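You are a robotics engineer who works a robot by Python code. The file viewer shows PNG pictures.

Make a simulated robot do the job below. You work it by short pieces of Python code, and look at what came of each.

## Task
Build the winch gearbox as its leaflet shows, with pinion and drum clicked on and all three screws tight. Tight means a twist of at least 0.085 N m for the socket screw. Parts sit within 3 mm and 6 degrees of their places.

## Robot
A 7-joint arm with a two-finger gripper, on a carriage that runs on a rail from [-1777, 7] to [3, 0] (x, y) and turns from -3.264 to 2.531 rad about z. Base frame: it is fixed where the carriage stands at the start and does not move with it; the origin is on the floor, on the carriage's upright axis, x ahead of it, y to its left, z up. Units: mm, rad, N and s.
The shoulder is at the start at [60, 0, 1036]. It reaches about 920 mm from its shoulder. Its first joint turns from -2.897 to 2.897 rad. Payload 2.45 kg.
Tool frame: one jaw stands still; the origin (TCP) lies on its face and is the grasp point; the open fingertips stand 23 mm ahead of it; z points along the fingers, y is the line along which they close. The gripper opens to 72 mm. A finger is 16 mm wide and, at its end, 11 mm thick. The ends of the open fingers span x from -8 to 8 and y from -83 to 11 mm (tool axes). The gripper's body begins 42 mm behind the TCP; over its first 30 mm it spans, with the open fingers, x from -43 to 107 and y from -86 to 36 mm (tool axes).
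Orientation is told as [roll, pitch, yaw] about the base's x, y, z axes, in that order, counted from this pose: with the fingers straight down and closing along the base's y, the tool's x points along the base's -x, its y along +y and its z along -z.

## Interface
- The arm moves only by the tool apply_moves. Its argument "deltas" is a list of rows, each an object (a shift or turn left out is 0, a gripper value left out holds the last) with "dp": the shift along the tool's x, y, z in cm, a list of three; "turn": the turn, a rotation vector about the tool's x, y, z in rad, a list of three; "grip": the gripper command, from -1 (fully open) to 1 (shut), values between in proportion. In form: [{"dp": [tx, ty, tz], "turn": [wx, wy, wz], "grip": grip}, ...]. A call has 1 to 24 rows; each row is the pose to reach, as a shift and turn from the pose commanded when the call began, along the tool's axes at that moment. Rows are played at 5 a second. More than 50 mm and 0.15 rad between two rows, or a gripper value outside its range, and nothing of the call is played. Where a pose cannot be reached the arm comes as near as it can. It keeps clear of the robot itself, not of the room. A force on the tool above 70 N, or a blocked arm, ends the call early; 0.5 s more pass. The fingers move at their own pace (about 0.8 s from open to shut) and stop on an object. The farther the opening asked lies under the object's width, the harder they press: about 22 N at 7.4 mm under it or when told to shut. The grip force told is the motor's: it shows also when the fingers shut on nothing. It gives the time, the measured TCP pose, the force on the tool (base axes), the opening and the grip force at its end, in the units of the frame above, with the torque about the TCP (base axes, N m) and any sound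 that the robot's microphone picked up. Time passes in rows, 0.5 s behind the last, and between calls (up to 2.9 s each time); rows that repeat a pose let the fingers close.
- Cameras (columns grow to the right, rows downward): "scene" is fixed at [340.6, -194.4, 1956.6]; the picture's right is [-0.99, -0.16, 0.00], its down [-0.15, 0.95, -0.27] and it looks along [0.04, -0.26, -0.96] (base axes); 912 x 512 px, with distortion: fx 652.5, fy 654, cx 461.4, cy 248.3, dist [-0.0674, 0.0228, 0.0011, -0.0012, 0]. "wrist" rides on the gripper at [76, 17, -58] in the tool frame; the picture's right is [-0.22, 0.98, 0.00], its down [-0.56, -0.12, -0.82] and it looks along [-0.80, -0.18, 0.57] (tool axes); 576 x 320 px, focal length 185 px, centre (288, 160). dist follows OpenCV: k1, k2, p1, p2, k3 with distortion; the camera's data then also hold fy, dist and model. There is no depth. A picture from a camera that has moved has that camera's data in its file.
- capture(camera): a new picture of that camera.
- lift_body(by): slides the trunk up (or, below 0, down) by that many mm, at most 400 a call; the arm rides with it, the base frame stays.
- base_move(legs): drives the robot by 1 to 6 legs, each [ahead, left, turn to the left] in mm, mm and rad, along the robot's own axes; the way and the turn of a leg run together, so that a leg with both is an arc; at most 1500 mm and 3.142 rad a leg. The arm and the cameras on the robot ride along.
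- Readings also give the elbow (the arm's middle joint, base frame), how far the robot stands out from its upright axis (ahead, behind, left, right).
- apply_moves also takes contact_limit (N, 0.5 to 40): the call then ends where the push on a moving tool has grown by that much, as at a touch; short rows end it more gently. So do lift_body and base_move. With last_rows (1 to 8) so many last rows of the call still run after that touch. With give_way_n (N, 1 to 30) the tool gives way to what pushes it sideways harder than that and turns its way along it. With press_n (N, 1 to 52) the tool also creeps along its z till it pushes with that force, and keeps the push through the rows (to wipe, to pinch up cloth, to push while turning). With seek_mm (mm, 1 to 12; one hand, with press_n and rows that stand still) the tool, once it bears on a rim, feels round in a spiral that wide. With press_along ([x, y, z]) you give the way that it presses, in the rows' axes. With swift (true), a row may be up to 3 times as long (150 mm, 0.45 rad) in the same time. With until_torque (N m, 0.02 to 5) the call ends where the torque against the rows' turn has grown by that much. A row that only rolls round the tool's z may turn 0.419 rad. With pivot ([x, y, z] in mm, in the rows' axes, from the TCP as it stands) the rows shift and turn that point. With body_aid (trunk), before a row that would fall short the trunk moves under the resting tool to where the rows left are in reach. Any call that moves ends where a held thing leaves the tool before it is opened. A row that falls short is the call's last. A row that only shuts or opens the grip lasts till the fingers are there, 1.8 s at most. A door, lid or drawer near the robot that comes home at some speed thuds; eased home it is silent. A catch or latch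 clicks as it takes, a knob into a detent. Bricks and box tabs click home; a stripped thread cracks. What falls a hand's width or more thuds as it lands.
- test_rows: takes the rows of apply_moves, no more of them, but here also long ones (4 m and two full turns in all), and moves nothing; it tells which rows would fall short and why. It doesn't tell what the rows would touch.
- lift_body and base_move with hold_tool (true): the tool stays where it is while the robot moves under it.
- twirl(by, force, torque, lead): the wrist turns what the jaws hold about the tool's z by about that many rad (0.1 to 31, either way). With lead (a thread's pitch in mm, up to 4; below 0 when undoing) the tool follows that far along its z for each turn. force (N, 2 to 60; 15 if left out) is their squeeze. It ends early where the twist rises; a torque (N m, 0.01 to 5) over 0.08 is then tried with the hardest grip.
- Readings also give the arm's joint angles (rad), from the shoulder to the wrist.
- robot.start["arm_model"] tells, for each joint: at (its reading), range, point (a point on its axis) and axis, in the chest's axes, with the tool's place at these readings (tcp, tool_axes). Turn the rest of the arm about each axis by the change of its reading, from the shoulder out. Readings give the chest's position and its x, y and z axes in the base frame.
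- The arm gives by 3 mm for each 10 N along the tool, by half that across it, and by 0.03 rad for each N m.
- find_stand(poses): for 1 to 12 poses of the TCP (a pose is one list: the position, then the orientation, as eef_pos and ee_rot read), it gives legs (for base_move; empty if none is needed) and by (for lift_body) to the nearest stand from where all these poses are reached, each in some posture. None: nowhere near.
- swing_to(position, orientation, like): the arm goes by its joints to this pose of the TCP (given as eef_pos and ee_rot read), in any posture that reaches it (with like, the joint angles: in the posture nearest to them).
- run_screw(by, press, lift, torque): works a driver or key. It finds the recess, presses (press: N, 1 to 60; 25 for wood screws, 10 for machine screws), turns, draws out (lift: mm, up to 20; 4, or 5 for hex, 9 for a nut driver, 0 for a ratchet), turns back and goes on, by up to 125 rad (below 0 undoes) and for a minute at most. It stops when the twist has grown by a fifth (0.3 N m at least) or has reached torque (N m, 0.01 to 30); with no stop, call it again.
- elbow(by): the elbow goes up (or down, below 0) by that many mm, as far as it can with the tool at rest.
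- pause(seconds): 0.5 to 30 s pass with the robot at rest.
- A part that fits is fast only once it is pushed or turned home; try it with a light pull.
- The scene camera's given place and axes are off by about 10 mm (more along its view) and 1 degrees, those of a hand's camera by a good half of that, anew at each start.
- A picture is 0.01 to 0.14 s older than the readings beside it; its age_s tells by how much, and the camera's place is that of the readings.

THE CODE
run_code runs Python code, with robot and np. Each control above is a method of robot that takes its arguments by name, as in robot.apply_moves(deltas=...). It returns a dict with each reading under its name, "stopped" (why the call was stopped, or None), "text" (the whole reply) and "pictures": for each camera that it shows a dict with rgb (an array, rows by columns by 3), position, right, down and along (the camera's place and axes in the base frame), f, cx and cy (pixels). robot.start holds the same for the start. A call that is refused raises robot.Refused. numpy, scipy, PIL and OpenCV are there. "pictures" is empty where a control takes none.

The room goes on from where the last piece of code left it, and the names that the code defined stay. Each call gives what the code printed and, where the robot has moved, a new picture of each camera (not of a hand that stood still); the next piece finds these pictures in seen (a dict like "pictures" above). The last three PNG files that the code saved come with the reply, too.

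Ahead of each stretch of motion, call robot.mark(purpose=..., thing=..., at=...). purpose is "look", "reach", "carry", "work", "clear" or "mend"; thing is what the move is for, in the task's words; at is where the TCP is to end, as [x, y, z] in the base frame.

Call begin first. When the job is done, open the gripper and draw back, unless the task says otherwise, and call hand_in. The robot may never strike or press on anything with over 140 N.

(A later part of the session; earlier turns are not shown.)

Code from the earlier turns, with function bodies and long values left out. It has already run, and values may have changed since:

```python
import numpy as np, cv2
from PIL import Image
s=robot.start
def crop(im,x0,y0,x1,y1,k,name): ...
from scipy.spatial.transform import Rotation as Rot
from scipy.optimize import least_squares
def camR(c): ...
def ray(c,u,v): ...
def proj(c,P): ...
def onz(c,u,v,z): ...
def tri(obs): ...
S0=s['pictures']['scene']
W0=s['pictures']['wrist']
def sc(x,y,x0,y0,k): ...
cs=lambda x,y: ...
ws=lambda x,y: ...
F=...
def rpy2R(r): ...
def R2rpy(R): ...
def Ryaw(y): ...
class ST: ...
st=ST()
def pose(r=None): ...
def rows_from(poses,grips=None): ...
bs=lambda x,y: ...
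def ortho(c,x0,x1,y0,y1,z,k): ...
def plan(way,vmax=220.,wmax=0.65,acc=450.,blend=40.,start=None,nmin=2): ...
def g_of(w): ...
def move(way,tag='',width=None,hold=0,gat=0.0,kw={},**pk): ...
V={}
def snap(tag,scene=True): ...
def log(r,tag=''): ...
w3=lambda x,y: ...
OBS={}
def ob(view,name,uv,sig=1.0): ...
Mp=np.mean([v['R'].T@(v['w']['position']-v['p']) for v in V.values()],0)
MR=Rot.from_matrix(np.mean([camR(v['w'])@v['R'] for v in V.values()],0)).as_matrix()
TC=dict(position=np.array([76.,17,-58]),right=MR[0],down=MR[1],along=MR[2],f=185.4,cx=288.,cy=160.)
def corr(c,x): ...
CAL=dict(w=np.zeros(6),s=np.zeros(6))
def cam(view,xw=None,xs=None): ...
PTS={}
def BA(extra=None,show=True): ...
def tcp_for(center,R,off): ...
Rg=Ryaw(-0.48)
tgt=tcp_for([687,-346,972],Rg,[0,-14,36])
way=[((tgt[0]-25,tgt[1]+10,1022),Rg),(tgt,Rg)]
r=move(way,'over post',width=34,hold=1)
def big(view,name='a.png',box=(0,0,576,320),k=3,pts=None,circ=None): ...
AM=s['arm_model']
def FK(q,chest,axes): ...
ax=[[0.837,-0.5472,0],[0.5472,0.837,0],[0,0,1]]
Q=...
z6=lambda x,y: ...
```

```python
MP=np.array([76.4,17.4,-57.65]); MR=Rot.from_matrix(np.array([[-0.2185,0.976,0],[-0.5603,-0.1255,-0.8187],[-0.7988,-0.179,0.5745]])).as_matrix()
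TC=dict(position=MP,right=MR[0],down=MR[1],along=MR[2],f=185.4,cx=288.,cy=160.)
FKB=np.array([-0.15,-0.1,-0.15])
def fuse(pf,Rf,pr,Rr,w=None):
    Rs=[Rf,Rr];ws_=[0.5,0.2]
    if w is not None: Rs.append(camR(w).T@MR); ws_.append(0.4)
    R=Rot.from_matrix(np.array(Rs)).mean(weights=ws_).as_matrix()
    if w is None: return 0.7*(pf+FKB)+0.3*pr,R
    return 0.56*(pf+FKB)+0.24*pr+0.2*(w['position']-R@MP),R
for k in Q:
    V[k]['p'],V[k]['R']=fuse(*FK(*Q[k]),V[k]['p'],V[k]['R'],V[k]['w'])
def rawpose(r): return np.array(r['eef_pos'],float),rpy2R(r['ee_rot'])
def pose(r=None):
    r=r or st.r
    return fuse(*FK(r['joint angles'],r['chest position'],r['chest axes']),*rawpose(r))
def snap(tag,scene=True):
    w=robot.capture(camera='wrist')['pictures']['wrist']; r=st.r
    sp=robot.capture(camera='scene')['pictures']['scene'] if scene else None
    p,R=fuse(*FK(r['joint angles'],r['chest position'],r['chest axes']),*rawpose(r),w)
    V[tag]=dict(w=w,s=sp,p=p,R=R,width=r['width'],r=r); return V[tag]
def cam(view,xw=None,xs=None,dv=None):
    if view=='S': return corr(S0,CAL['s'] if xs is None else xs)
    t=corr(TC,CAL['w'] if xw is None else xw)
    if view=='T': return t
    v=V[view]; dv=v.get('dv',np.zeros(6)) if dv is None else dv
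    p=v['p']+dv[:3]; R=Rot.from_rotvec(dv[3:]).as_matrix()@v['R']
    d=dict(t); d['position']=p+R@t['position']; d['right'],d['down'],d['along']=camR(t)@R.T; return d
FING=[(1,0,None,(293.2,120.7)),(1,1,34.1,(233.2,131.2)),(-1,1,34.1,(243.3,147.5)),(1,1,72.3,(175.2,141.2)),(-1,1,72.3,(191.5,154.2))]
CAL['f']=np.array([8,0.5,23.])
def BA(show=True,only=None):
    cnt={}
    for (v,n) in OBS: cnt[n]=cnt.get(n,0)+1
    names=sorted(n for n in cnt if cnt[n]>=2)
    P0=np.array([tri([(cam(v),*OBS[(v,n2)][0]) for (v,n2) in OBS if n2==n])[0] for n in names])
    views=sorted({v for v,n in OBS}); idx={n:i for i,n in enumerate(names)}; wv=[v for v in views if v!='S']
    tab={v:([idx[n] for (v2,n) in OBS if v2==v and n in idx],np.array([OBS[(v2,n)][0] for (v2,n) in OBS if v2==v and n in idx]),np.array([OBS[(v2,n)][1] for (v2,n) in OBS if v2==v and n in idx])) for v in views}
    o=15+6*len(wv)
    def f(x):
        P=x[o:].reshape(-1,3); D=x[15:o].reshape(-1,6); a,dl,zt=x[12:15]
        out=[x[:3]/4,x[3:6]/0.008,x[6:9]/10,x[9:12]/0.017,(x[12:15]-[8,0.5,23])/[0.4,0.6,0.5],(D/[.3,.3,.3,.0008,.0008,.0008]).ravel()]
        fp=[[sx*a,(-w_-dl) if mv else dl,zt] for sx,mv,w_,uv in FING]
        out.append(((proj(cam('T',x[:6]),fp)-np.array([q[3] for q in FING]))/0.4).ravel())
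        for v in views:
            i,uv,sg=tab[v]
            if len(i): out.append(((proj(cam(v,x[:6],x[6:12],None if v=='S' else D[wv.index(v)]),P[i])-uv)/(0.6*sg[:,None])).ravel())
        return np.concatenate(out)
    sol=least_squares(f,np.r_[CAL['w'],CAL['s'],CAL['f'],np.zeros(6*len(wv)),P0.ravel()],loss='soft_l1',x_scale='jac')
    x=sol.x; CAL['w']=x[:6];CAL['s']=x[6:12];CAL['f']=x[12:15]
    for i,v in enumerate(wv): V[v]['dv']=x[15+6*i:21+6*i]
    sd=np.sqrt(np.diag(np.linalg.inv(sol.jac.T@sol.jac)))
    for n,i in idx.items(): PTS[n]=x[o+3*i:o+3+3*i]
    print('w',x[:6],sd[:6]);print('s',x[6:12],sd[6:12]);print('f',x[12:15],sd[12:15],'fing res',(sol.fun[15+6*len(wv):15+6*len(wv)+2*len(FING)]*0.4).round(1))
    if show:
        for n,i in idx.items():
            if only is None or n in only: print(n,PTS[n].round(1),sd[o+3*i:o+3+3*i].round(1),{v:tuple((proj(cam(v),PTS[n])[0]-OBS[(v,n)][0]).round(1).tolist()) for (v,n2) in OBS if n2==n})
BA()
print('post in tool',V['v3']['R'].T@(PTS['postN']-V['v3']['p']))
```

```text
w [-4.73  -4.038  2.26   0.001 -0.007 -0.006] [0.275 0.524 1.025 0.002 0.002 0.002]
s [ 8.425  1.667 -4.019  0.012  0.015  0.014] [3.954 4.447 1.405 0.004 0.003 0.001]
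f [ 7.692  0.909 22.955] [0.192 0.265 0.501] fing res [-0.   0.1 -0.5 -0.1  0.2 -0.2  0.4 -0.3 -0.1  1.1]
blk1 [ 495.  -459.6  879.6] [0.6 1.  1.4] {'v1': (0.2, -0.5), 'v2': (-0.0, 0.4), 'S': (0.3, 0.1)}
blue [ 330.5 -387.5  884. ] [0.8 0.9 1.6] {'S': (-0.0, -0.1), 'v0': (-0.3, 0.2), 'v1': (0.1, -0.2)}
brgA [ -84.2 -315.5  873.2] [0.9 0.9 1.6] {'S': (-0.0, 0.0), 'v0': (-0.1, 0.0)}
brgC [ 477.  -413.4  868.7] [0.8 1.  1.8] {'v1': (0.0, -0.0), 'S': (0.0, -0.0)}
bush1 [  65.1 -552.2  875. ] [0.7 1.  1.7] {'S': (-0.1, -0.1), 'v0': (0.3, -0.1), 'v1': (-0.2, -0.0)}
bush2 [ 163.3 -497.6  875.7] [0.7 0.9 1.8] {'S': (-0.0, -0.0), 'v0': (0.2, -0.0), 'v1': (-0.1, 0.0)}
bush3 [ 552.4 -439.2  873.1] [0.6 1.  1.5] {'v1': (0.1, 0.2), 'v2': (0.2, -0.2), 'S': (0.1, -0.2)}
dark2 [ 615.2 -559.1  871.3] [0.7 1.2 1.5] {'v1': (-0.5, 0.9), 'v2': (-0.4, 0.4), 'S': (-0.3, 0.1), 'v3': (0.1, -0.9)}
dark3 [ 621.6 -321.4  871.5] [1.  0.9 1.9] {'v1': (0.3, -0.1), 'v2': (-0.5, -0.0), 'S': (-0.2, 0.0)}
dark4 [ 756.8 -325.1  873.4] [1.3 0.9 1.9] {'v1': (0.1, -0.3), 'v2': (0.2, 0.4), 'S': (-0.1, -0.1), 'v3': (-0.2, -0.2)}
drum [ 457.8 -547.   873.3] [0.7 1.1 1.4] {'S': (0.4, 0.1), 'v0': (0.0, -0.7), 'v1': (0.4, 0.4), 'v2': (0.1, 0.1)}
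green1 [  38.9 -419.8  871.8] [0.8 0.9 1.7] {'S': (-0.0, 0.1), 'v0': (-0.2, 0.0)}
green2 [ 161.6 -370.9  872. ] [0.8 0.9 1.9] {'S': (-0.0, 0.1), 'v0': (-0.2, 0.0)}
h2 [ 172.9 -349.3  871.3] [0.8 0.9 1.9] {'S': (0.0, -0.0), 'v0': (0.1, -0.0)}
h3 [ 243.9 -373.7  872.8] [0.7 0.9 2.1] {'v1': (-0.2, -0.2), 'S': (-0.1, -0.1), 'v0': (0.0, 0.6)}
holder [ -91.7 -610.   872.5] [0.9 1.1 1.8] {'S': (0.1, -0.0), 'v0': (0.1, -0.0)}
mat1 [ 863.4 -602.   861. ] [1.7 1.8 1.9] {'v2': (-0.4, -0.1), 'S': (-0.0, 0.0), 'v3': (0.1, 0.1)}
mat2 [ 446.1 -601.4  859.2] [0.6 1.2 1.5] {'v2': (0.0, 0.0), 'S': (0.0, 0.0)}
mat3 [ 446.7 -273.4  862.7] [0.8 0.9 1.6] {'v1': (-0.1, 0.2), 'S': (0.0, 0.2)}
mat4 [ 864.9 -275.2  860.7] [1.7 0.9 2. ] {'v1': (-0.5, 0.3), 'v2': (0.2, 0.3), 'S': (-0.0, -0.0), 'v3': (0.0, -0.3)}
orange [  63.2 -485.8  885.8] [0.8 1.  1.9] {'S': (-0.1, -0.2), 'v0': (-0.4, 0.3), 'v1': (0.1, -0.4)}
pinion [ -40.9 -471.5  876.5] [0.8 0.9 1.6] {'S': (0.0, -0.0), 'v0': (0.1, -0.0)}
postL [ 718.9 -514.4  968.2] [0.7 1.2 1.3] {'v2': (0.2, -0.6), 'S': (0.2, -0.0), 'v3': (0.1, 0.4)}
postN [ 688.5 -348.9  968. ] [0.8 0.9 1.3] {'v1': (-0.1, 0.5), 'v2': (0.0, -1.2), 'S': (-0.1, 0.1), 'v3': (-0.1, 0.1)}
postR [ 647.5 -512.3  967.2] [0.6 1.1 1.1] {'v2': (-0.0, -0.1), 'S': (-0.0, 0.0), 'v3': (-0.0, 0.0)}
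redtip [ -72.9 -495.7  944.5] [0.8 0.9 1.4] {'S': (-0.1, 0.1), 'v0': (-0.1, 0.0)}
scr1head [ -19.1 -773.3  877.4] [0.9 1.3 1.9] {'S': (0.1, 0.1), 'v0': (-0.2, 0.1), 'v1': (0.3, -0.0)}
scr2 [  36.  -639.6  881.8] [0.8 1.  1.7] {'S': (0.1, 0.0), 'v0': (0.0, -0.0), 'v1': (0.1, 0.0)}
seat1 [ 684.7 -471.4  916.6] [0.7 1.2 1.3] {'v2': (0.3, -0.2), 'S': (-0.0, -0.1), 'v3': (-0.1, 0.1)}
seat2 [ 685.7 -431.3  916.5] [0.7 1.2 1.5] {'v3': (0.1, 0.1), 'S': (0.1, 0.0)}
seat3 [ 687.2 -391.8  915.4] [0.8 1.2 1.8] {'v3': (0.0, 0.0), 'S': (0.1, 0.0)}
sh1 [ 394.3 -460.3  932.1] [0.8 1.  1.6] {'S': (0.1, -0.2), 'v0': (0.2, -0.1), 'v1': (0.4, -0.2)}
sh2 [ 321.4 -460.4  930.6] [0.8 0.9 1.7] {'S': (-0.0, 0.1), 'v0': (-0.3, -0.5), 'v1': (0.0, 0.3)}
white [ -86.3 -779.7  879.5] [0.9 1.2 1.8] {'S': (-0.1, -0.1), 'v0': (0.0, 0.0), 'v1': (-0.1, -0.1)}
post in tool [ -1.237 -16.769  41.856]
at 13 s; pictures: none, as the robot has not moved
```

```python
def grip(w=None,tag='grip',n=1,**kw):
    g=1.0 if w is None else g_of(w)
    return log(robot.apply_moves(deltas=[{'grip':g}]*n,**kw),tag)
PN=PTS['postN'].copy()
a=tcp_for([PN[0],PN[1],985],Rg,[0,-11,0]); b=tcp_for([PN[0],PN[1],951],Rg,[0,-7.5,0])
r=move([(a,Rg),(b,Rg)],'down',vmax=90,width=24)
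r=grip()
robot.mark(purpose='carry',thing='gearbox base',at=[530,-260,951])
p,R=pose()
r=move([(p+[0,25,0],Rg)],'pull',vmax=25,kw=dict(contact_limit=25))
v=snap('v4'); big('v4',pts=[PTS['postN'],PTS['postL'],PTS['postR'],PTS['seat1'],PTS['dark2'],PTS['dark3'],PTS['dark4'],PTS['bush3']])
```

```text
down t=14.4 p=[691.6, -341.2, 951.7] rot=[0.004, 0.004, -0.484] F=[1.6, 0.3, 0.5] T=[0.05, -0.02, -0.01] w=24.0 g=0.1 stop=None 
grip t=14.9 p=[691.4, -341.7, 951.2] rot=[0.002, 0.004, -0.483] F=[2.9, 1.0, 1.2] T=[-0.1, -0.02, -0.01] w=13.8 g=21.6 stop=None mean force: [2.13, 1.47, 0.19]
pull t=16.6 p=[687.4, -323.2, 950.7] rot=[-0.003, -0.004, -0.483] F=[-5.1, -12.9, 1.7] T=[0.19, -0.31, -0.11] w=14.0 g=21.8 stop=None
at 17 s; pictures: scene, wrist, a.png
```

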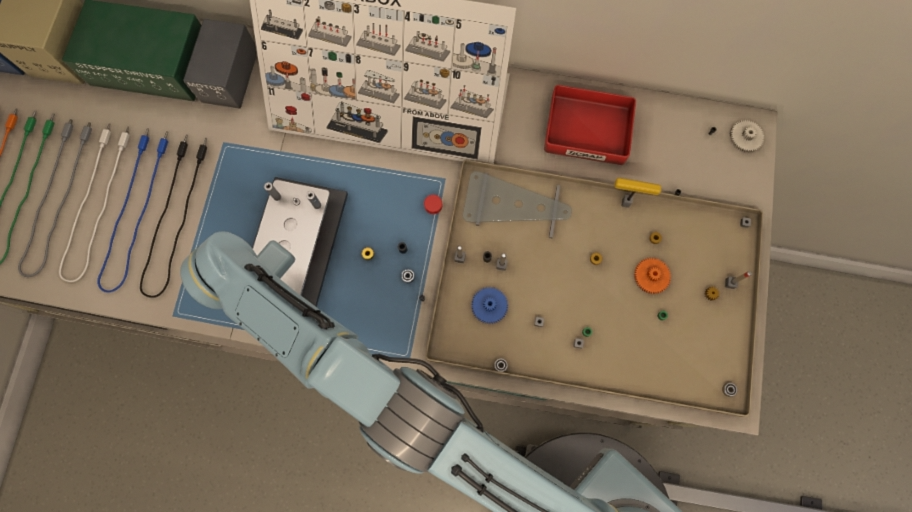

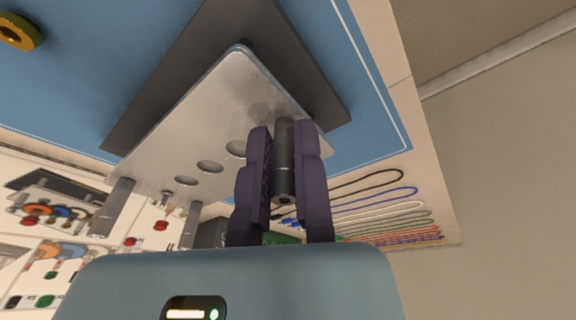

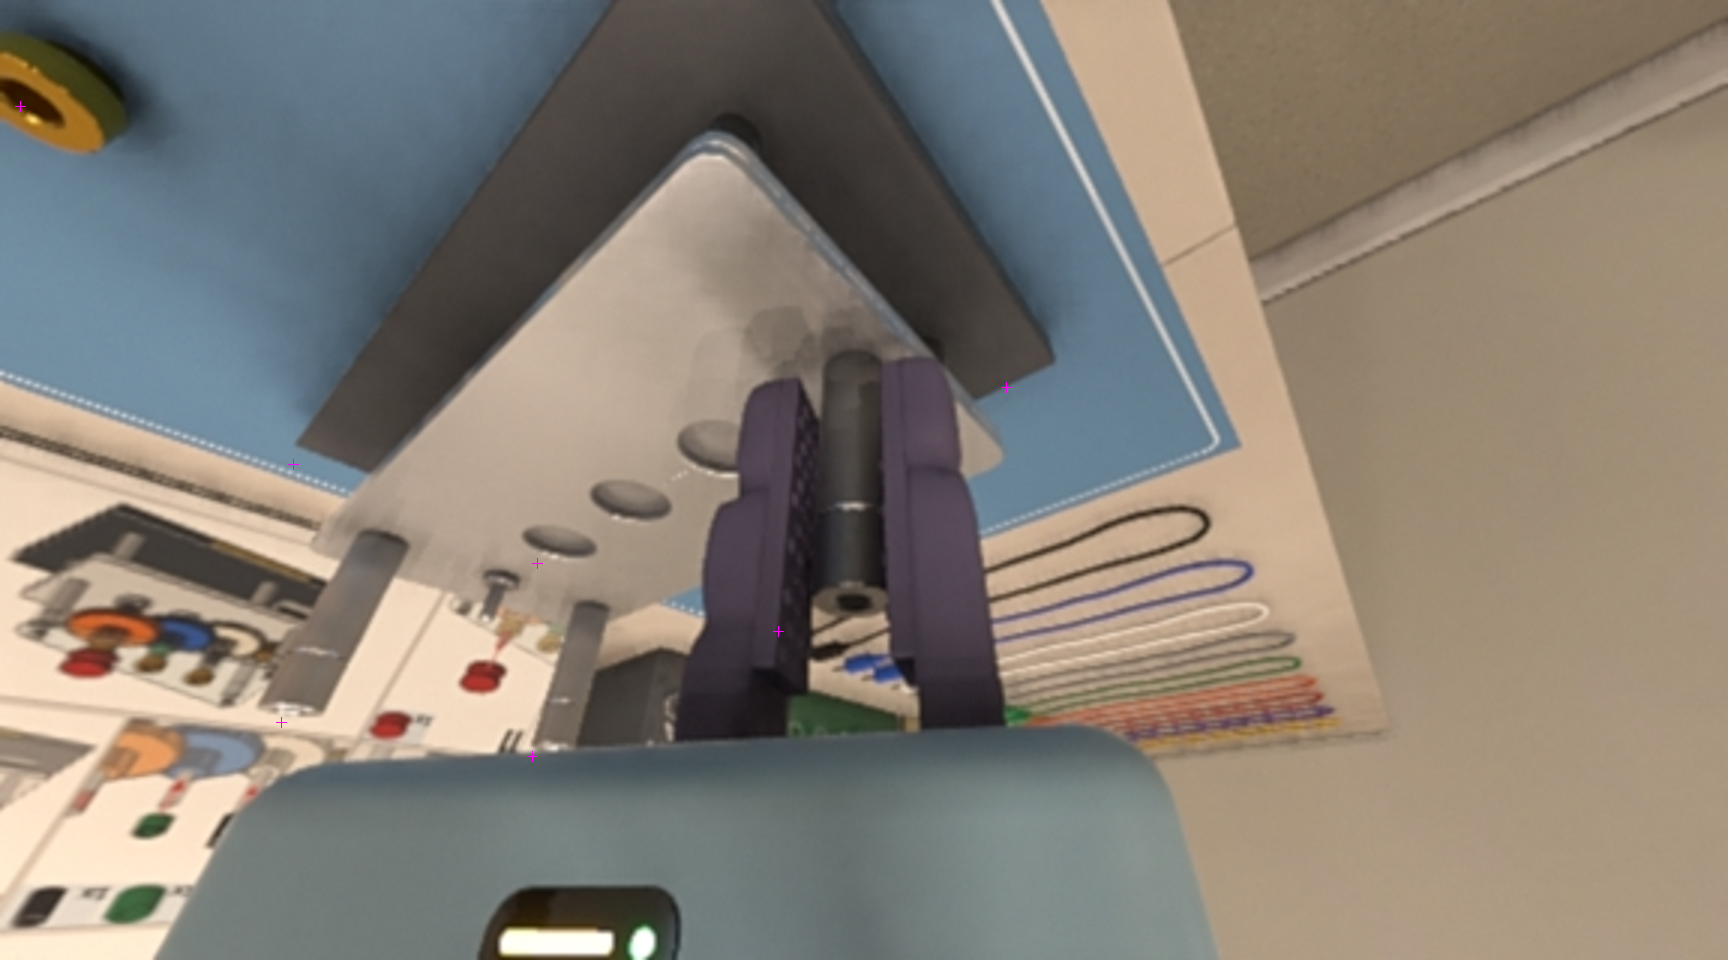

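```python
v=V['v4']; c=cam('v4')
pn=onz(c,*w3(851,600),968); print('postN',pn,'in tool',v['R'].T@(pn-v['p']))
for n,uv,z in [('seat1',(559,541),916),('seat2',(630,499),916),('dark2',(297,443),872),('dark4',(1055,360),872)]: print(n,onz(c,*w3(*uv),z),PTS[n])
from scipy.optimize import minimize
cor=np.array([[67,118],[-67,118],[-67,-118],[67,-118.]])
def simdrag(path,th0,pts,tau=0.0,d=93.):
    # path: post positions; th: rotation of base (0: long axis along +y toward post)
    th=th0; out=[]
    for a,b in zip(path[:-1],path[1:]):
        Rm=np.array([[np.cos(th),-np.sin(th)],[np.sin(th),np.cos(th)]]); rel=(pts-[0,d])@Rm.T; dv=b-a
        ws_=np.linspace(-1,1,801)*np.linalg.norm(dv)/60
        cost=np.linalg.norm(dv[None,None]+ws_[:,None,None]*np.stack([-rel[:,1],rel[:,0]],1)[None],axis=2).mean(1)-tau*ws_
        th+=ws_[cost.argmin()]; out.append(th)
    return np.array([th0]+out)
def report(post,th):
    Rm=np.array([[np.cos(th),-np.sin(th)],[np.sin(th),np.cos(th)]]); C=post-Rm@[0,93]
    res=dict(C=C.round(),th=np.degrees(th).round(),rL=np.linalg.norm(C+Rm@[35.7,-71.5]).round(),rR=np.linalg.norm(C+Rm@[-35.7,-71.5]).round(),xmin=(C+cor@Rm.T)[:,0].min().round())
    for n,P,rad in [('bush3',PTS['bush3'],10),('brgC',PTS['brgC'],11),('scr3',[445,-378],4)]:
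        q=np.abs(Rm.T@(np.array(P[:2])-C))-[67,118]; res[n]=(np.linalg.norm(np.maximum(q,0))+min(q.max(),0)-rad).round()
    return res
from scipy.interpolate import splprep,splev
def spl(pts,n=60):
    pts=np.array(pts,float); tck,u=splprep(pts.T,s=0,k=min(3,len(pts)-1)); return np.array(splev(np.linspace(0,1,n),tck)).T
uni=np.array([[x,y] for x in np.linspace(-58,58,7) for y in np.linspace(-108,108,11)])
for pth in [[(685,-331),(680,-270),(650,-232),(590,-228),(510,-275)],[(685,-331),(690,-260),(660,-215),(590,-215),(515,-270)],[(685,-331),(675,-280),(630,-248),(570,-245),(515,-265)]]:
    P=spl(pth)
    for nm,pts in(('corners',cor),('uniform',uni)):
        for tau in (0,15):
            th=simdrag(P,-0.025,pts,tau); print(nm,tau,report(P[-1],th[-1]),'min bush',min(report(p,t)['bush3'] for p,t in zip(P,th)),'maxCy',max(report(p,t)['C'][1] for p,t in zip(P,th)))
    print()
```

```text
postN [ 686.181 -329.882  968.   ] in tool [ -1.308  -6.687 -18.491]
seat1 [ 682.28  -451.201  916.   ] [ 684.708 -471.379  916.622]
seat2 [ 683.695 -411.7    916.   ] [ 685.723 -431.289  916.467]
dark2 [ 613.265 -539.378  872.   ] [ 615.242 -559.089  871.329]
dark4 [ 756.985 -307.999  872.   ] [ 756.757 -325.147  873.379]
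corners 0 {'C': array([ 574., -343.]), 'th': np.float64(43.0), 'rL': np.float64(747.0), 'rR': np.float64(729.0), 'xmin': np.float64(444.0), 'bush3': np.float64(5.0), 'brgC': np.float64(41.0), 'scr3': np.float64(47.0)} min bush 5.0 maxCy -314.0
corners 15 {'C': array([ 579., -337.]), 'th': np.float64(48.0), 'rL': np.float64(748.0), 'rR': np.float64(735.0), 'xmin': np.float64(447.0), 'bush3': np.float64(17.0), 'brgC': np.float64(47.0), 'scr3': np.float64(49.0)} min bush 17.0 maxCy -312.0
uniform 0 {'C': array([ 594., -315.]), 'th': np.float64(65.0), 'rL': np.float64(743.0), 'rR': np.float64(746.0), 'xmin': np.float64(459.0), 'bush3': np.float64(53.0), 'brgC': np.float64(61.0), 'scr3': np.float64(50.0)} min bush 53.0 maxCy -306.0
uniform 15 {'C': array([ 599., -300.]), 'th': np.float64(74.0), 'rL': np.float64(736.0), 'rR': np.float64(748.0), 'xmin': np.float64(468.0), 'bush3': np.float64(69.0), 'brgC': np.float64(64.0), 'scr3': np.float64(47.0)} min bush 53.0 maxCy -297.0

corners 0 {'C': array([ 580., -336.]), 'th': np.float64(44.0), 'rL': np.float64(749.0), 'rR': np.float64(732.0), 'xmin': np.float64(450.0), 'bush3': np.float64(15.0), 'brgC': np.float64(50.0), 'scr3': np.float64(55.0)} min bush 15.0 maxCy -298.0
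corners 15 {'C': array([ 586., -330.]), 'th': np.float64(49.0), 'rL': np.float64(750.0), 'rR': np.float64(737.0), 'xmin': np.float64(452.0), 'bush3': np.float64(27.0), 'brgC': np.float64(56.0), 'scr3': np.float64(57.0)} min bush 27.0 maxCy -296.0
uniform 0 {'C': array([ 600., -307.]), 'th': np.float64(67.0), 'rL': np.float64(744.0), 'rR': np.float64(749.0), 'xmin': np.float64(466.0), 'bush3': np.float64(64.0), 'brgC': np.float64(69.0), 'scr3': np.float64(56.0)} min bush 53.0 maxCy -292.0
uniform 15 {'C': array([ 606., -291.]), 'th': np.float64(77.0), 'rL': np.float64(736.0), 'rR': np.float64(750.0), 'xmin': np.float64(476.0), 'bush3': np.float64(79.0), 'brgC': np.float64(70.0), 'scr3': np.float64(53.0)} min bush 53.0 maxCy -284.0

corners 0 {'C': array([ 576., -336.]), 'th': np.float64(41.0), 'rL': np.float64(746.0), 'rR': np.float64(724.0), 'xmin': np.float64(448.0), 'bush3': np.float64(8.0), 'brgC': np.float64(47.0), 'scr3': np.float64(56.0)} min bush 8.0 maxCy -328.0
corners 15 {'C': array([ 580., -332.]), 'th': np.float64(44.0), 'rL': np.float64(747.0), 'rR': np.float64(729.0), 'xmin': np.float64(449.0), 'bush3': np.float64(17.0), 'brgC': np.float64(53.0), 'scr3': np.float64(58.0)} min bush 17.0 maxCy -326.0
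uniform 0 {'C': array([ 593., -315.]), 'th': np.float64(58.0), 'rL': np.float64(747.0), 'rR': np.float64(741.0), 'xmin': np.float64(458.0), 'bush3': np.float64(50.0), 'brgC': np.float64(68.0), 'scr3': np.float64(62.0)} min bush 50.0 maxCy -315.0
uniform 15 {'C': array([ 600., -304.]), 'th': np.float64(65.0), 'rL': np.float64(743.0), 'rR': np.float64(746.0), 'xmin': np.float64(464.0), 'bush3': np.float64(66.0), 'brgC': np.float64(73.0), 'scr3': np.float64(61.0)} min bush 53.0 maxCy -304.0
at 17 s; pictures: none, as the robot has not moved
```

```python
def drag(pth,th0,yaw0,off,n,tag,mix=0.5,z=951):
    P=spl(pth,120)
    th=mix*simdrag(P,th0,cor,8)+(1-mix)*simdrag(P,th0,uni,8)
    sdist=np.r_[0,np.cumsum(np.linalg.norm(np.diff(P,axis=0),axis=1))]
    u=np.arange(1,n+1)/n; u=0.6*u+0.4*(0.5-0.5*np.cos(np.pi*u)); ps=[]
    for ui in u*sdist[-1]:
        R=Ryaw(yaw0+np.interp(ui,sdist,th)-th0); ps.append((tcp_for([np.interp(ui,sdist,P[:,0]),np.interp(ui,sdist,P[:,1]),z],R,off),R))
    print('expected',report(P[-1],th[-1]))
    return log(robot.apply_moves(deltas=rows_from(ps)),tag)
r=drag([(686.2,-330),(678,-282),(645,-248),(600,-238)],-0.028,-0.483,[-1.3,-6.8,0],14,'drag1')
v=snap('v5'); big('v5')
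```

```text
expected {'C': array([ 640., -322.]), 'th': np.float64(26.0), 'rL': np.float64(795.0), 'rR': np.float64(755.0), 'xmin': np.float64(529.0), 'bush3': np.float64(53.0), 'brgC': np.float64(109.0), 'scr3': np.float64(129.0)}
drag1 t=18.2 p=[685.5, -272.2, 951.8] rot=[0.004, 0.004, -0.429] F=[0.3, 0.3, 0.9] T=[-0.01, -0.05, 0.0] w=0.0 g=17.7 stop=stopped in row 6: the held thing left the tool; the commanded pose is now the measured one stopped in row 6: the held thing left the tool; the commanded pose is now the measured one
at 18 s; pictures: scene, wrist, a.png
```

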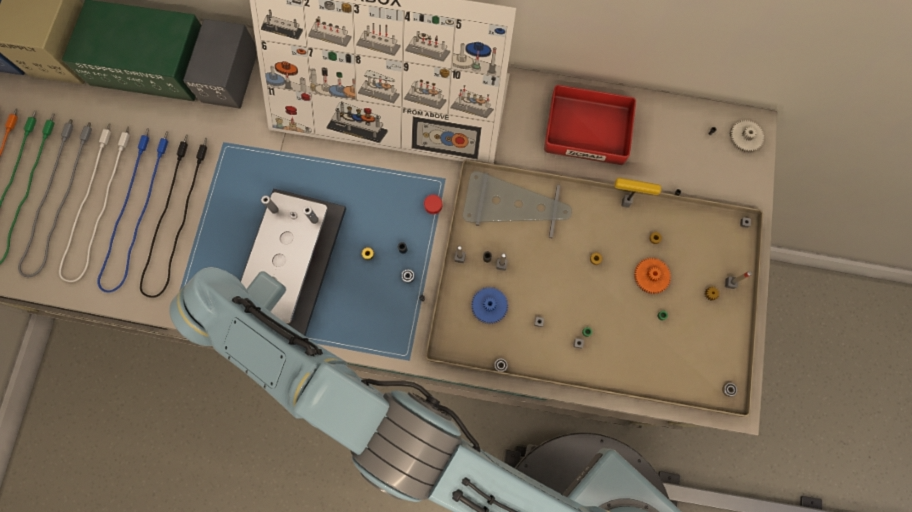

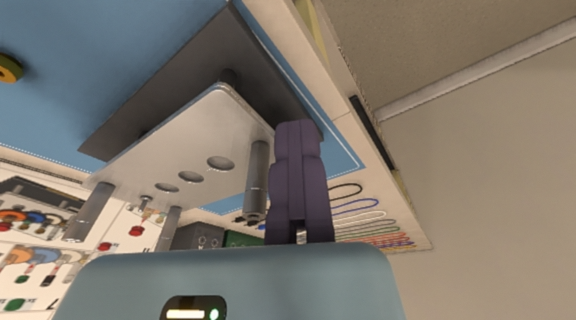

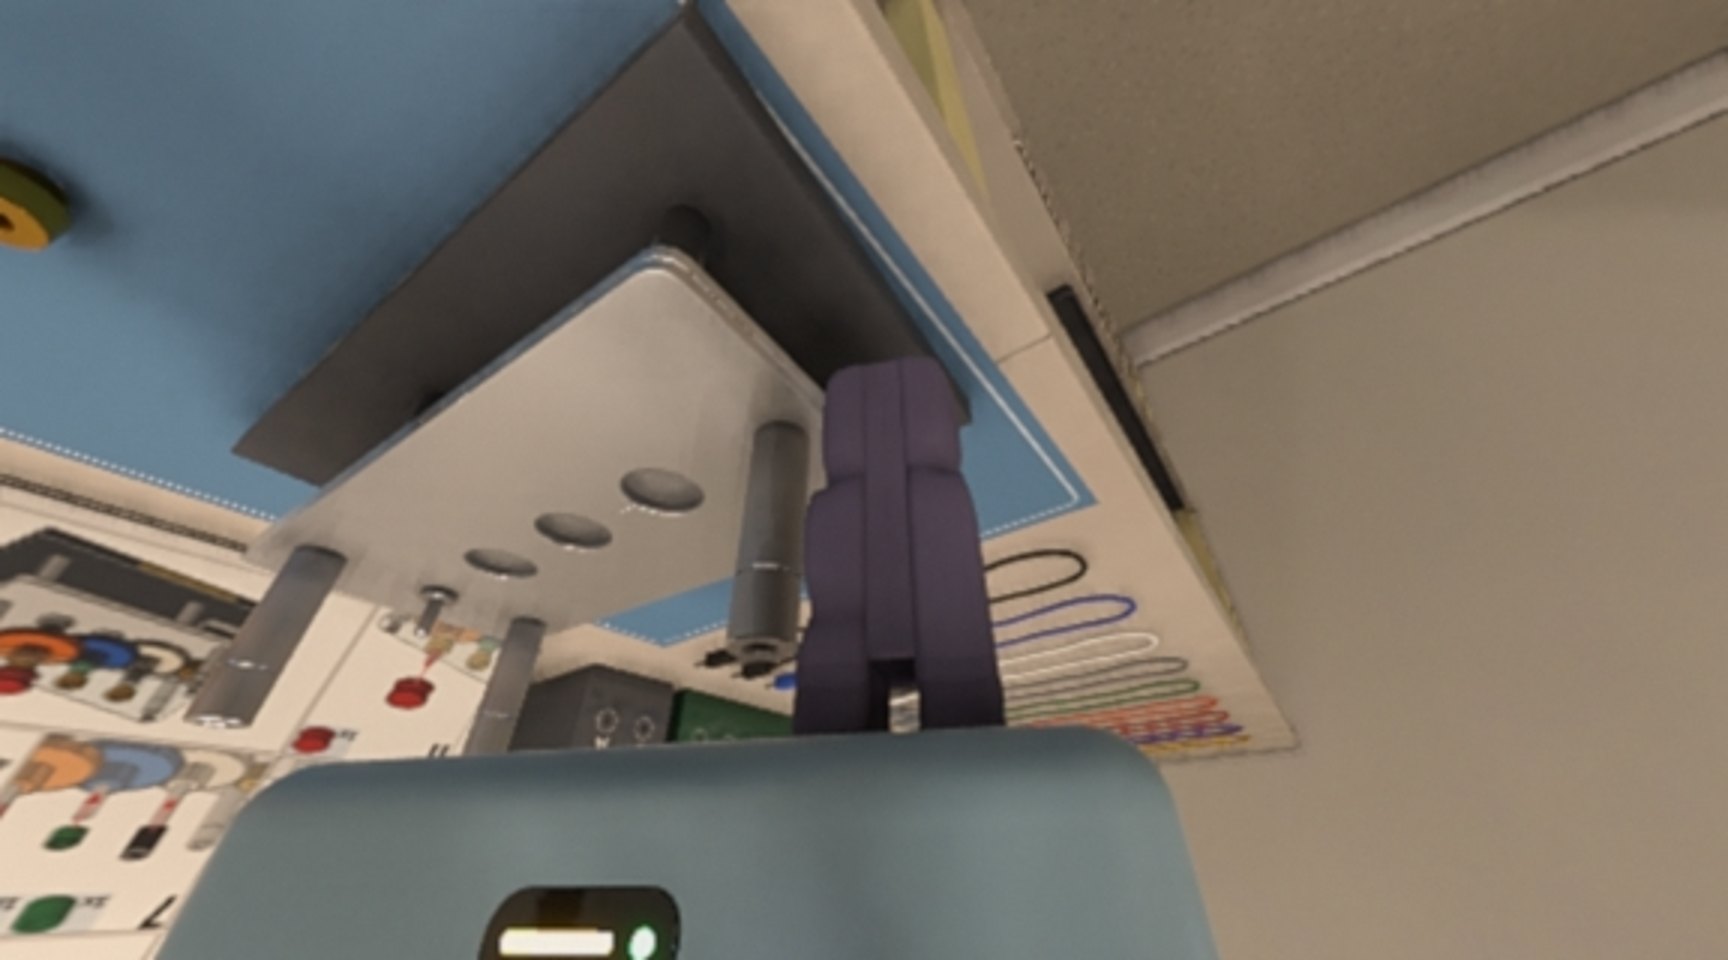

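```python
def Rz(t): return np.array([[np.cos(t),-np.sin(t),0],[np.sin(t),np.cos(t),0],[0,0,1]])
th0=-np.arctan2(PTS['postN'][0]-(PTS['postL'][0]+PTS['postR'][0])/2,PTS['postN'][1]-(PTS['postL'][1]+PTS['postR'][1])/2)
O0=np.array([*PTS['seat2'][:2],0]); BASE0=np.array([O0[0],O0[1],th0]); print(BASE0)
BM={n:Rz(-th0)@(PTS[n]-O0) for n in ['seat1','seat2','seat3','postN','postL','postR','dark2','dark3','dark4']}
for n in BM: print(n,BM[n].round(1))
def bw(n,B=None):
    B=st.B if B is None else B; q=BM[n] if isinstance(n,str) else np.array(n,float)
    return Rz(B[2])@q+[B[0],B[1],0]
def fitbase(obs,B0):
    f=lambda B: np.concatenate([proj(c,bw(n,B))[0]-uv for c,n,uv in obs])
    so=least_squares(f,B0); print('base',so.x[:2].round(1),np.degrees(so.x[2]).round(2),'res',so.fun.round(1)); return so.x
c=cam('v5')
st.B=fitbase([(c,'seat1',w3(501,563)),(c,'seat2',w3(573,530)),(c,'seat3',w3(662,490)),(c,'dark2',w3(233,451)),(c,'dark3',w3(685,10)),(c,'postN',w3(762,648))],BASE0+[0,45,0])
PN=bw('postN'); print(PN, V['v5']['R'].T@(PN-V['v5']['p']))
for pth in [[PN[:2],(662,-258),(615,-238),(565,-242),(518,-265)],[PN[:2],(668,-255),(625,-228),(570,-230),(518,-262)]]:
    P=spl(pth)
    for nm,pts in(('corners',cor),('uniform',uni)):
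        for tau in (0,10):
            th=simdrag(P,st.B[2],pts,tau); print(nm,tau,report(P[-1],th[-1]),'maxCy',max(report(p,t)['C'][1] for p,t in zip(P,th)))
Rg=Ryaw(-2.3)
p,R=pose(); a=tcp_for([PN[0],PN[1],1003],Rg,[0,-13,0])
way=[(p+[0,3,50],R),(a,Rg)]
print(robot.test_rows(deltas=rows_from(plan(way))[:24])['text'],len(plan(way)))
```

```text
[ 685.723 -431.289   -0.032]
seat1 [  0.3 -40.1 916.6]
seat2 [  0.    0.  916.5]
seat3 [  0.2  39.5 915.4]
postN [  0.1  82.5 968. ]
postL [ 35.8 -82.  968.2]
postR [-35.6 -82.2 967.2]
dark2 [ -66.3 -130.   871.3]
dark3 [-67.6 107.7 871.5]
dark4 [ 67.6 108.4 873.4]
base [ 685.2 -391.5] -5.23 res [ 0.1 -0.2  0.4 -0.2  0.7 -0.6 -0.  -2.1 -1.5  1.2  0.7 -1.3]
[ 692.84  -309.338  967.953] [-21.29  -28.841 -17.073]
corners 0 {'C': array([ 576., -338.]), 'th': np.float64(39.0), 'rL': np.float64(747.0), 'rR': np.float64(724.0), 'xmin': np.float64(450.0), 'bush3': np.float64(5.0), 'brgC': np.float64(47.0), 'scr3': np.float64(57.0)} maxCy -324.0
corners 10 {'C': array([ 579., -335.]), 'th': np.float64(41.0), 'rL': np.float64(748.0), 'rR': np.float64(727.0), 'xmin': np.float64(451.0), 'bush3': np.float64(11.0), 'brgC': np.float64(50.0), 'scr3': np.float64(58.0)} maxCy -323.0
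uniform 0 {'C': array([ 597., -315.]), 'th': np.float64(58.0), 'rL': np.float64(749.0), 'rR': np.float64(744.0), 'xmin': np.float64(461.0), 'bush3': np.float64(52.0), 'brgC': np.float64(69.0), 'scr3': np.float64(64.0)} maxCy -313.0
uniform 10 {'C': array([ 601., -308.]), 'th': np.float64(63.0), 'rL': np.float64(747.0), 'rR': np.float64(747.0), 'xmin': np.float64(465.0), 'bush3': np.float64(62.0), 'brgC': np.float64(73.0), 'scr3': np.float64(63.0)} maxCy -307.0
corners 0 {'C': array([ 577., -334.]), 'th': np.float64(39.0), 'rL': np.float64(746.0), 'rR': np.float64(723.0), 'xmin': np.float64(450.0), 'bush3': np.float64(9.0), 'brgC': np.float64(50.0), 'scr3': np.float64(59.0)} maxCy -313.0
corners 10 {'C': array([ 580., -332.]), 'th': np.float64(42.0), 'rL': np.float64(747.0), 'rR': np.float64(726.0), 'xmin': np.float64(451.0), 'bush3': np.float64(15.0), 'brgC': np.float64(53.0), 'scr3': np.float64(61.0)} maxCy -312.0
uniform 0 {'C': array([ 598., -309.]), 'th': np.float64(59.0), 'rL': np.float64(747.0), 'rR': np.float64(744.0), 'xmin': np.float64(462.0), 'bush3': np.float64(58.0), 'brgC': np.float64(73.0), 'scr3': np.float64(66.0)} maxCy -303.0
uniform 10 {'C': array([ 602., -302.]), 'th': np.float64(65.0), 'rL': np.float64(745.0), 'rR': np.float64(747.0), 'xmin': np.float64(467.0), 'bush3': np.float64(69.0), 'brgC': np.float64(76.0), 'scr3': np.float64(65.0)} maxCy -298.0
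every row is in reach 18
at 18 s; pictures: scene, wrist
```

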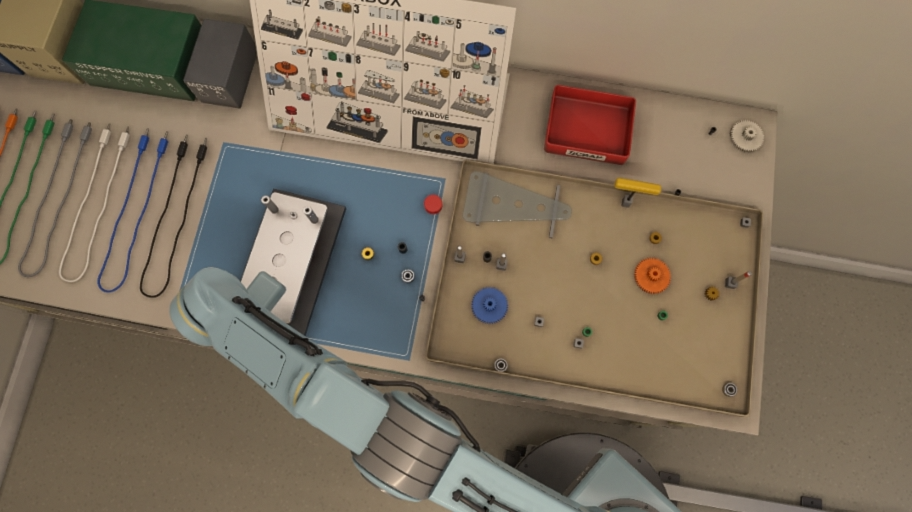

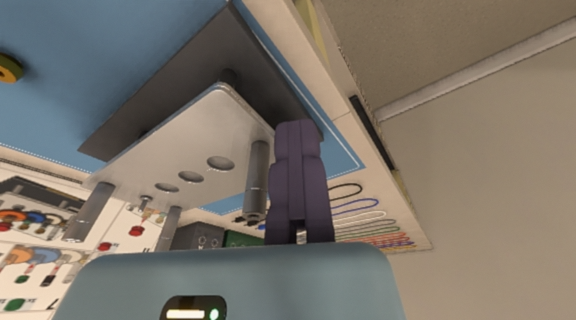

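```python
robot.mark(purpose='mend',thing='gearbox base',at=[float(x) for x in tcp_for([PN[0],PN[1],951],Rg,[0,-7.5,0])])
r=move(way,'over post',width=32,gat=0.25,hold=1,blend=15); print(r['joint angles'])
v=snap('v6'); big('v6',pts=[bw(n) for n in BM]+[PTS['bush3'],PTS['brgC'],PTS['blk1'],PTS['drum'],PTS['blue'],PTS['sh1'],PTS['sh2']])
```

```text
over post t=22.4 p=[703.5, -316.9, 1003.4] rot=[0.001, 0.003, -2.299] F=[-0.3, 0.3, -0.1] T=[0.02, 0.0, -0.01] w=32.2 g=0.1 stop=None 
[-0.257, 1.18, -0.459, 0.459, -0.171, 1.873, 1.185]
at 22 s; pictures: scene, wrist, a.png
```

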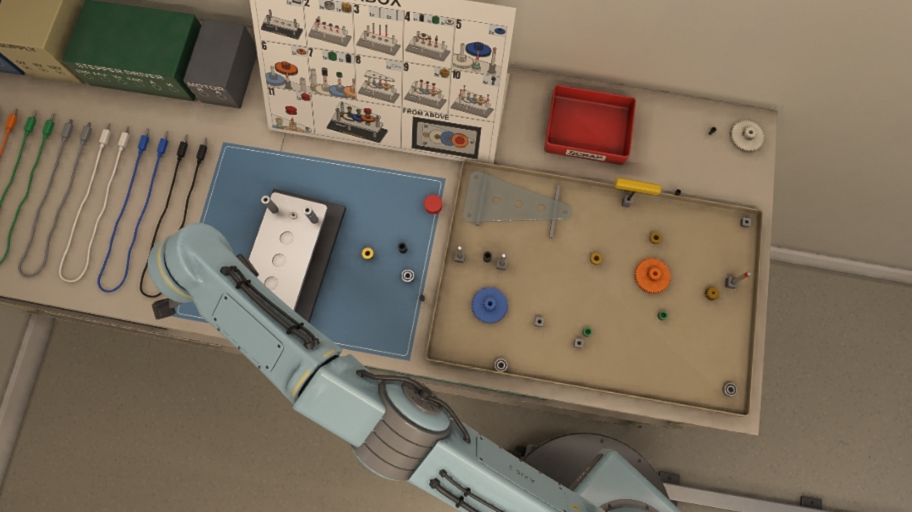

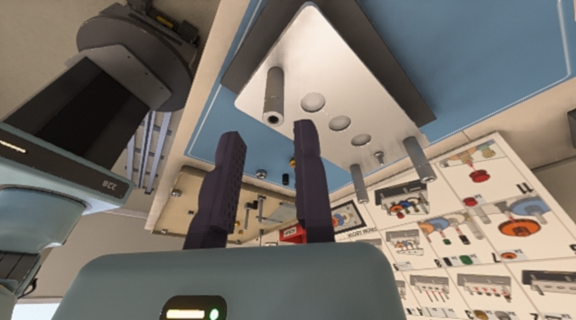

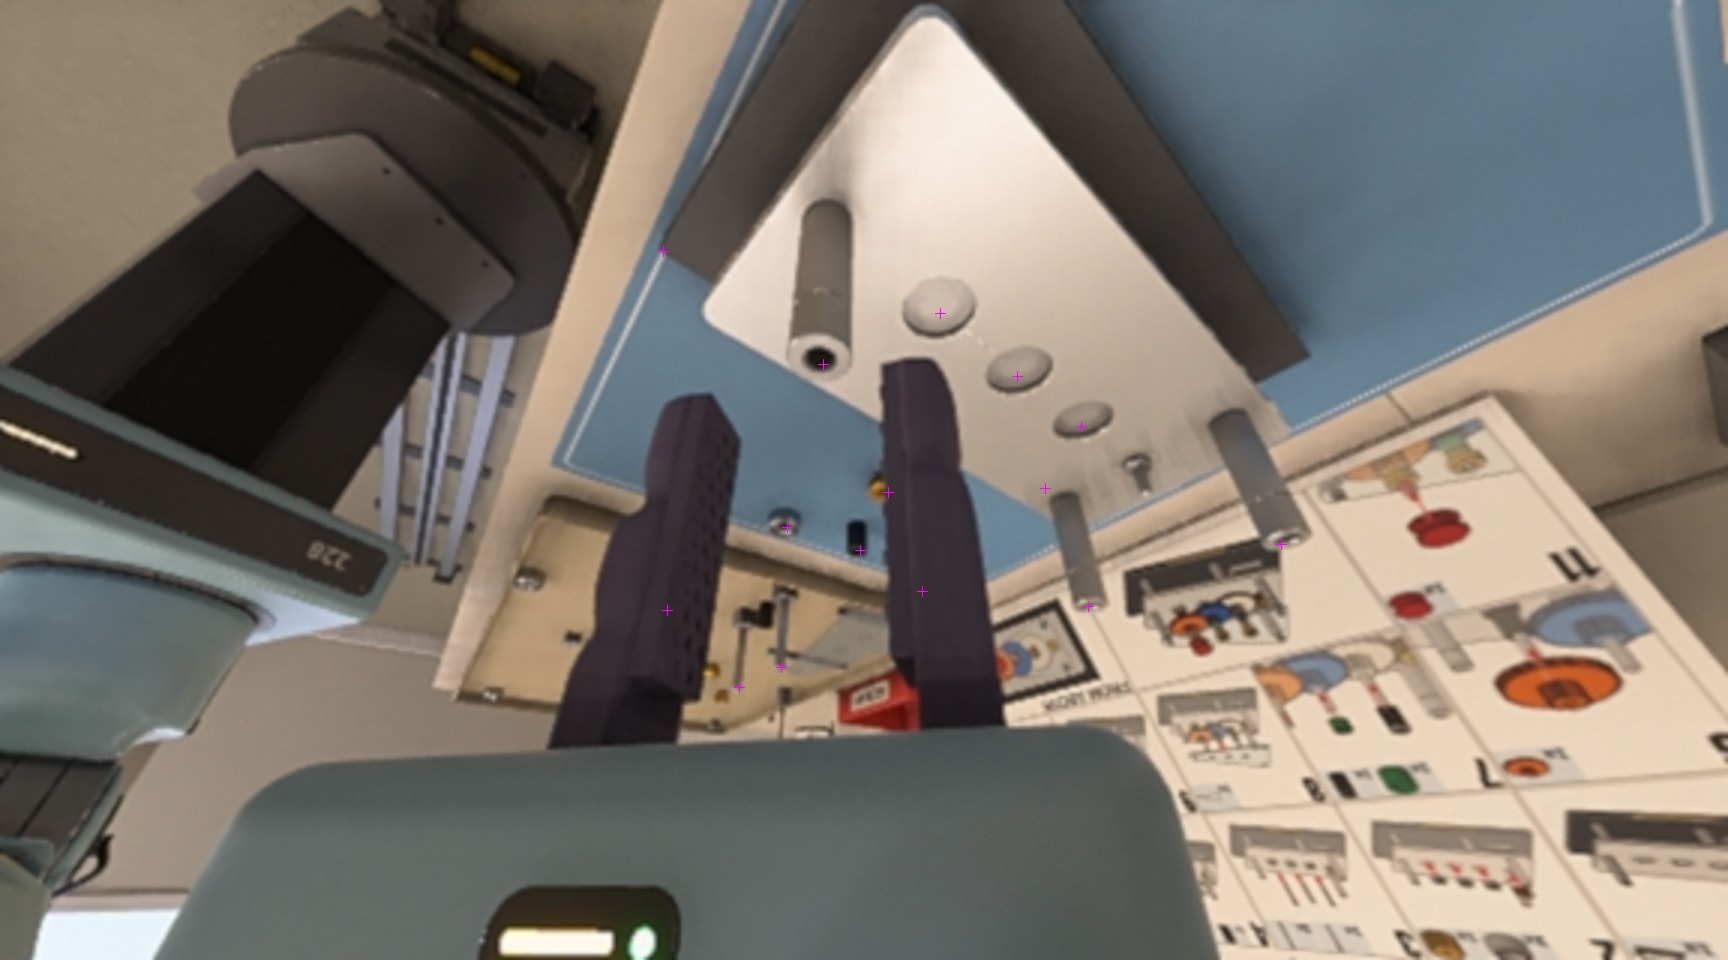

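```python
from scipy.sparse import lil_matrix
BN=['seat1','seat2','seat3','postN','postL','postR','dark2','dark3','dark4','dark1','motor']
BP={0:BASE0.copy(),1:st.B.copy()}; VB={'S':0,'v0':0,'v1':0,'v2':0,'v3':0,'v5':1,'v6':1,'S6':1}
BM['dark1']=np.array([67,-130,872.])
def cam(view,xw=None,xs=None,dv=None):
    if view[0]=='S': return corr(S0,CAL['s'] if xs is None else xs)
    t=corr(TC,CAL['w'] if xw is None else xw)
    if view=='T': return t
    v=V[view]; dv=v.get('dv',np.zeros(6)) if dv is None else dv
    p=v['p']+dv[:3]; R=Rot.from_rotvec(dv[3:]).as_matrix()@v['R']
    d=dict(t); d['position']=p+R@t['position']; d['right'],d['down'],d['along']=camR(t)@R.T; return d
for k,uv in dict(seat1=(501,563),seat2=(573,530),seat3=(662,490),dark2=(233,451),dark3=(685,10),postN=(762,648),mat4=(1097,503),mat1=(664,645)).items(): ob('v5',k,w3(*uv),0.7)
for k,uv in dict(seat1=(1083,419),seat2=(1019,369),seat3=(939,306),dark3=(661,251),dark1=(1310,355),postN=(820,357),postL=(1285,540),postR=(1089,605),mat3=(553,465),brgC=(785,525),sh1=(781,665),sh2=(738,686),blk1=(857,550)).items(): ob('v6',k,w3(*uv),0.7)
ob('S','dark1',bs(527,197),0.7)
CONS=[]  # (function of points dict -> residual array)
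def BA(only=None,show=True):
    cnt={}
    for (v,n) in OBS: cnt[n]=cnt.get(n,0)+1
    names=sorted(n for n in cnt if cnt[n]>=2 or n in BM)
    P0=np.array([BM[n] if n in BM else (PTS[n] if n in PTS else tri([(cam(v),*OBS[(v,n2)][0]) for (v,n2) in OBS if n2==n])[0]) for n in names])
    views=sorted({v for v,n in OBS}); idx={n:i for i,n in enumerate(names)}; wv=[v for v in views if v[0]!='S']
    isb=np.array([n in BM for n in names]); bk=sorted(BP)
    tab={v:([idx[n] for (v2,n) in OBS if v2==v and n in idx],np.array([OBS[(v2,n)][0] for (v2,n) in OBS if v2==v and n in idx]),np.array([OBS[(v2,n)][1] for (v2,n) in OBS if v2==v and n in idx])) for v in views}
    o1=15+6*len(wv); o=o1+3*len(bk)
    def world(x,k):
        P=x[o:].reshape(-1,3).copy(); B=x[o1+3*bk.index(k):o1+3*bk.index(k)+3]; P[isb]=P[isb]@Rz(B[2]).T+[B[0],B[1],0]; return P
    def f(x):
        P=x[o:].reshape(-1,3); D=x[15:o1].reshape(-1,6); a,dl,zt=x[12:15]; g=lambda n:P[idx[n]]
        out=[x[:3]/4,x[3:6]/0.008,x[6:9]/10,x[9:12]/0.017,(x[12:15]-[8,0.5,23])/[0.4,0.6,0.5],(D/[.3,.3,.3,.0008,.0008,.0008]).ravel()]
        fp=[[sx*a,(-w_-dl) if mv else dl,zt] for sx,mv,w_,uv in FING]
        out.append(((proj(cam('T',x[:6]),fp)-np.array([q[3] for q in FING]))/0.4).ravel())
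        out.append(np.array([g('seat2')[0],g('seat2')[1],g('seat1')[0],g('seat3')[0],g('postN')[0],g('postL')[0]+g('postR')[0],g('postL')[1]-g('postR')[1],g('seat1')[1]+g('seat3')[1],
            g('seat1')[2]-g('seat2')[2],g('seat3')[2]-g('seat2')[2],g('postL')[2]-g('postN')[2],g('postR')[2]-g('postN')[2]])/0.05)
        out.append(np.array([g('dark1')[2]-g('dark2')[2],g('dark3')[2]-g('dark2')[2],g('dark4')[2]-g('dark2')[2],g('mat1')[2]-g('mat2')[2],g('mat3')[2]-g('mat2')[2],g('mat4')[2]-g('mat2')[2],g('sh1')[2]-g('sh2')[2],g('dark1')[0]+g('dark2')[0],g('dark3')[0]+g('dark4')[0]])/0.4)
        for cf in CONS: out.append(np.atleast_1d(cf(g,x)))
        Wd={k:world(x,k) for k in bk}
        for v in views:
            i,uv,sg=tab[v]
            if len(i): out.append(((proj(cam(v,x[:6],x[6:12],None if v[0]=='S' else D[wv.index(v)]),Wd[VB.get(v,bk[-1])][i])-uv)/(0.6*sg[:,None])).ravel())
        return np.concatenate(out)
    sol=least_squares(f,np.r_[CAL['w'],CAL['s'],CAL['f'],np.concatenate([V[v].get('dv',np.zeros(6)) for v in wv]),np.concatenate([BP[k] for k in bk]),P0.ravel()],loss='soft_l1',x_scale='jac',max_nfev=25)
    x=sol.x; CAL['w']=x[:6];CAL['s']=x[6:12];CAL['f']=x[12:15]
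    for i,v in enumerate(wv): V[v]['dv']=x[15+6*i:21+6*i]
    for i,k in enumerate(bk): BP[k]=x[o1+3*i:o1+3*i+3]
    st.B=BP[bk[-1]]
    sd=np.sqrt(np.diag(np.linalg.inv(sol.jac.T@sol.jac)))
    for n,i in idx.items():
        if n in BM: BM[n]=x[o+3*i:o+3+3*i]
        else: PTS[n]=x[o+3*i:o+3+3*i]
    print('w',x[:6],sd[:6]);print('s',x[6:12],sd[6:12]);print('f',x[12:15],sd[12:15],'fing res',(sol.fun[o1:o1+2*len(FING)]*0.4).round(1)); print('B',st.B,sd[o-3:o])
    if show:
        for n,i in idx.items():
            if only is None or n in only: print(n,x[o+3*i:o+3+3*i].round(1),sd[o+3*i:o+3+3*i].round(1),{v:tuple((proj(cam(v),bw(n,BP[VB.get(v,bk[-1])]) if n in BM else PTS[n])[0]-OBS[(v,n)][0]).round(1).tolist()) for (v,n2) in OBS if n2==n})
import time; t0=time.time()
BA(only=BN+['mat1','mat2','mat3','mat4','brgC','sh1','bush3']); print(time.time()-t0)
PN=bw('postN'); print(PN,V['v6']['R'].T@(PN-V['v6']['p']))
```

```text
w [-4.628 -4.033  2.591  0.001 -0.006 -0.004] [0.22  0.483 0.658 0.002 0.001 0.001]
s [ 6.575  1.326 -3.652  0.013  0.013  0.014] [2.957 3.642 1.253 0.003 0.002 0.001]
f [ 7.659  0.81  22.95 ] [0.196 0.209 0.502] fing res [-0.2  0.2 -0.5 -0.1  0.2 -0.2  0.2 -0.4 -0.3  1. ]
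B [ 686.328 -391.588   -0.083] [0.439 0.602 0.003]
brgC [ 477.1 -413.4  868.2] [0.6 0.6 1.1] {'v1': (0.1, -0.0), 'S': (0.0, 0.1), 'v6': (0.6, 0.1)}
bush3 [ 552.4 -439.4  872.9] [0.6 0.7 1.4] {'v1': (0.1, 0.4), 'v2': (0.3, -0.2), 'S': (0.2, -0.2)}
dark1 [  67.4 -128.7  872.3] [0.6 0.9 1. ] {'v6': (-0.6, 0.0), 'S': (0.2, -0.1)}
dark2 [ -66.8 -129.   872.2] [0.4 0.7 0.9] {'v1': (-0.3, 1.3), 'v2': (-0.4, 0.7), 'S': (-0.5, 0.0), 'v3': (-0.1, -0.6), 'v5': (-0.1, -0.7)}
dark3 [-67.9 108.7 872. ] [0.4 0.5 1. ] {'v1': (0.8, 0.2), 'v2': (-0.1, -0.1), 'S': (-0.2, 0.2), 'v5': (-2.6, 0.1), 'v6': (-0.2, -0.7)}
dark4 [ 67.9 108.7 872.2] [0.4 0.5 0.9] {'v1': (-0.0, -0.3), 'v2': (0.1, 0.3), 'S': (-0.2, -0.0), 'v3': (-0.2, -0.2)}
mat1 [ 863.2 -602.1  860.4] [1.1 1.1 1. ] {'v2': (-0.5, -0.2), 'S': (0.1, -0.0), 'v3': (0.0, 0.0), 'v5': (0.6, 0.3)}
mat2 [ 446.2 -601.   860.3] [0.6 0.8 0.9] {'v2': (-0.2, 0.1), 'S': (-0.1, 0.0)}
mat3 [ 447.2 -273.7  860.5] [0.6 0.6 1. ] {'v1': (-0.8, 0.0), 'S': (-0.1, 0.2), 'v6': (-0.3, -0.1)}
mat4 [ 864.6 -275.3  860.3] [1.  0.6 1. ] {'v1': (-0.4, 0.4), 'v2': (0.3, 0.4), 'S': (0.0, 0.1), 'v3': (0.1, -0.2), 'v5': (-0.1, -0.0)}
postL [ 35.8 -81.4 967.6] [0.2 0.4 0.7] {'v2': (0.3, -0.7), 'S': (0.1, -0.0), 'v3': (0.4, 0.2), 'v6': (0.2, -0.4)}
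postN [  0.   82.9 967.6] [0.  0.4 0.7] {'v1': (-0.1, 0.7), 'v2': (-0.1, -1.2), 'S': (-0.1, 0.1), 'v3': (-0.2, 0.1), 'v5': (0.2, -0.2), 'v6': (0.0, 0.1)}
postR [-35.8 -81.4 967.6] [0.2 0.4 0.7] {'v2': (0.1, 0.2), 'S': (-0.2, -0.0), 'v3': (-0.0, 0.4), 'v6': (0.4, -0.1)}
seat1 [  0.  -40.1 915.4] [0.  0.2 0.8] {'v2': (0.1, -0.6), 'S': (0.2, -0.2), 'v3': (-0.0, -0.4), 'v5': (0.2, -0.2), 'v6': (-0.0, 0.6)}
seat2 [ -0.    0.  915.4] [0.  0.  0.8] {'v3': (0.2, -0.1), 'S': (0.2, -0.2), 'v5': (0.5, 0.0), 'v6': (0.0, 0.7)}
seat3 [ -0.   40.1 915.4] [0.  0.2 0.8] {'v3': (0.0, 0.1), 'S': (0.0, 0.0), 'v5': (0.5, 0.1), 'v6': (0.0, 0.9)}
sh1 [ 394.6 -460.6  931. ] [0.6 0.6 1.1] {'S': (0.1, -0.2), 'v0': (0.1, -0.3), 'v1': (0.3, -0.4), 'v6': (0.2, -0.1)}
1.509009599685669
[ 693.22  -308.929  967.595] [ -0.385 -13.048  35.575]
at 22 s; pictures: none, as the robot has not moved
```

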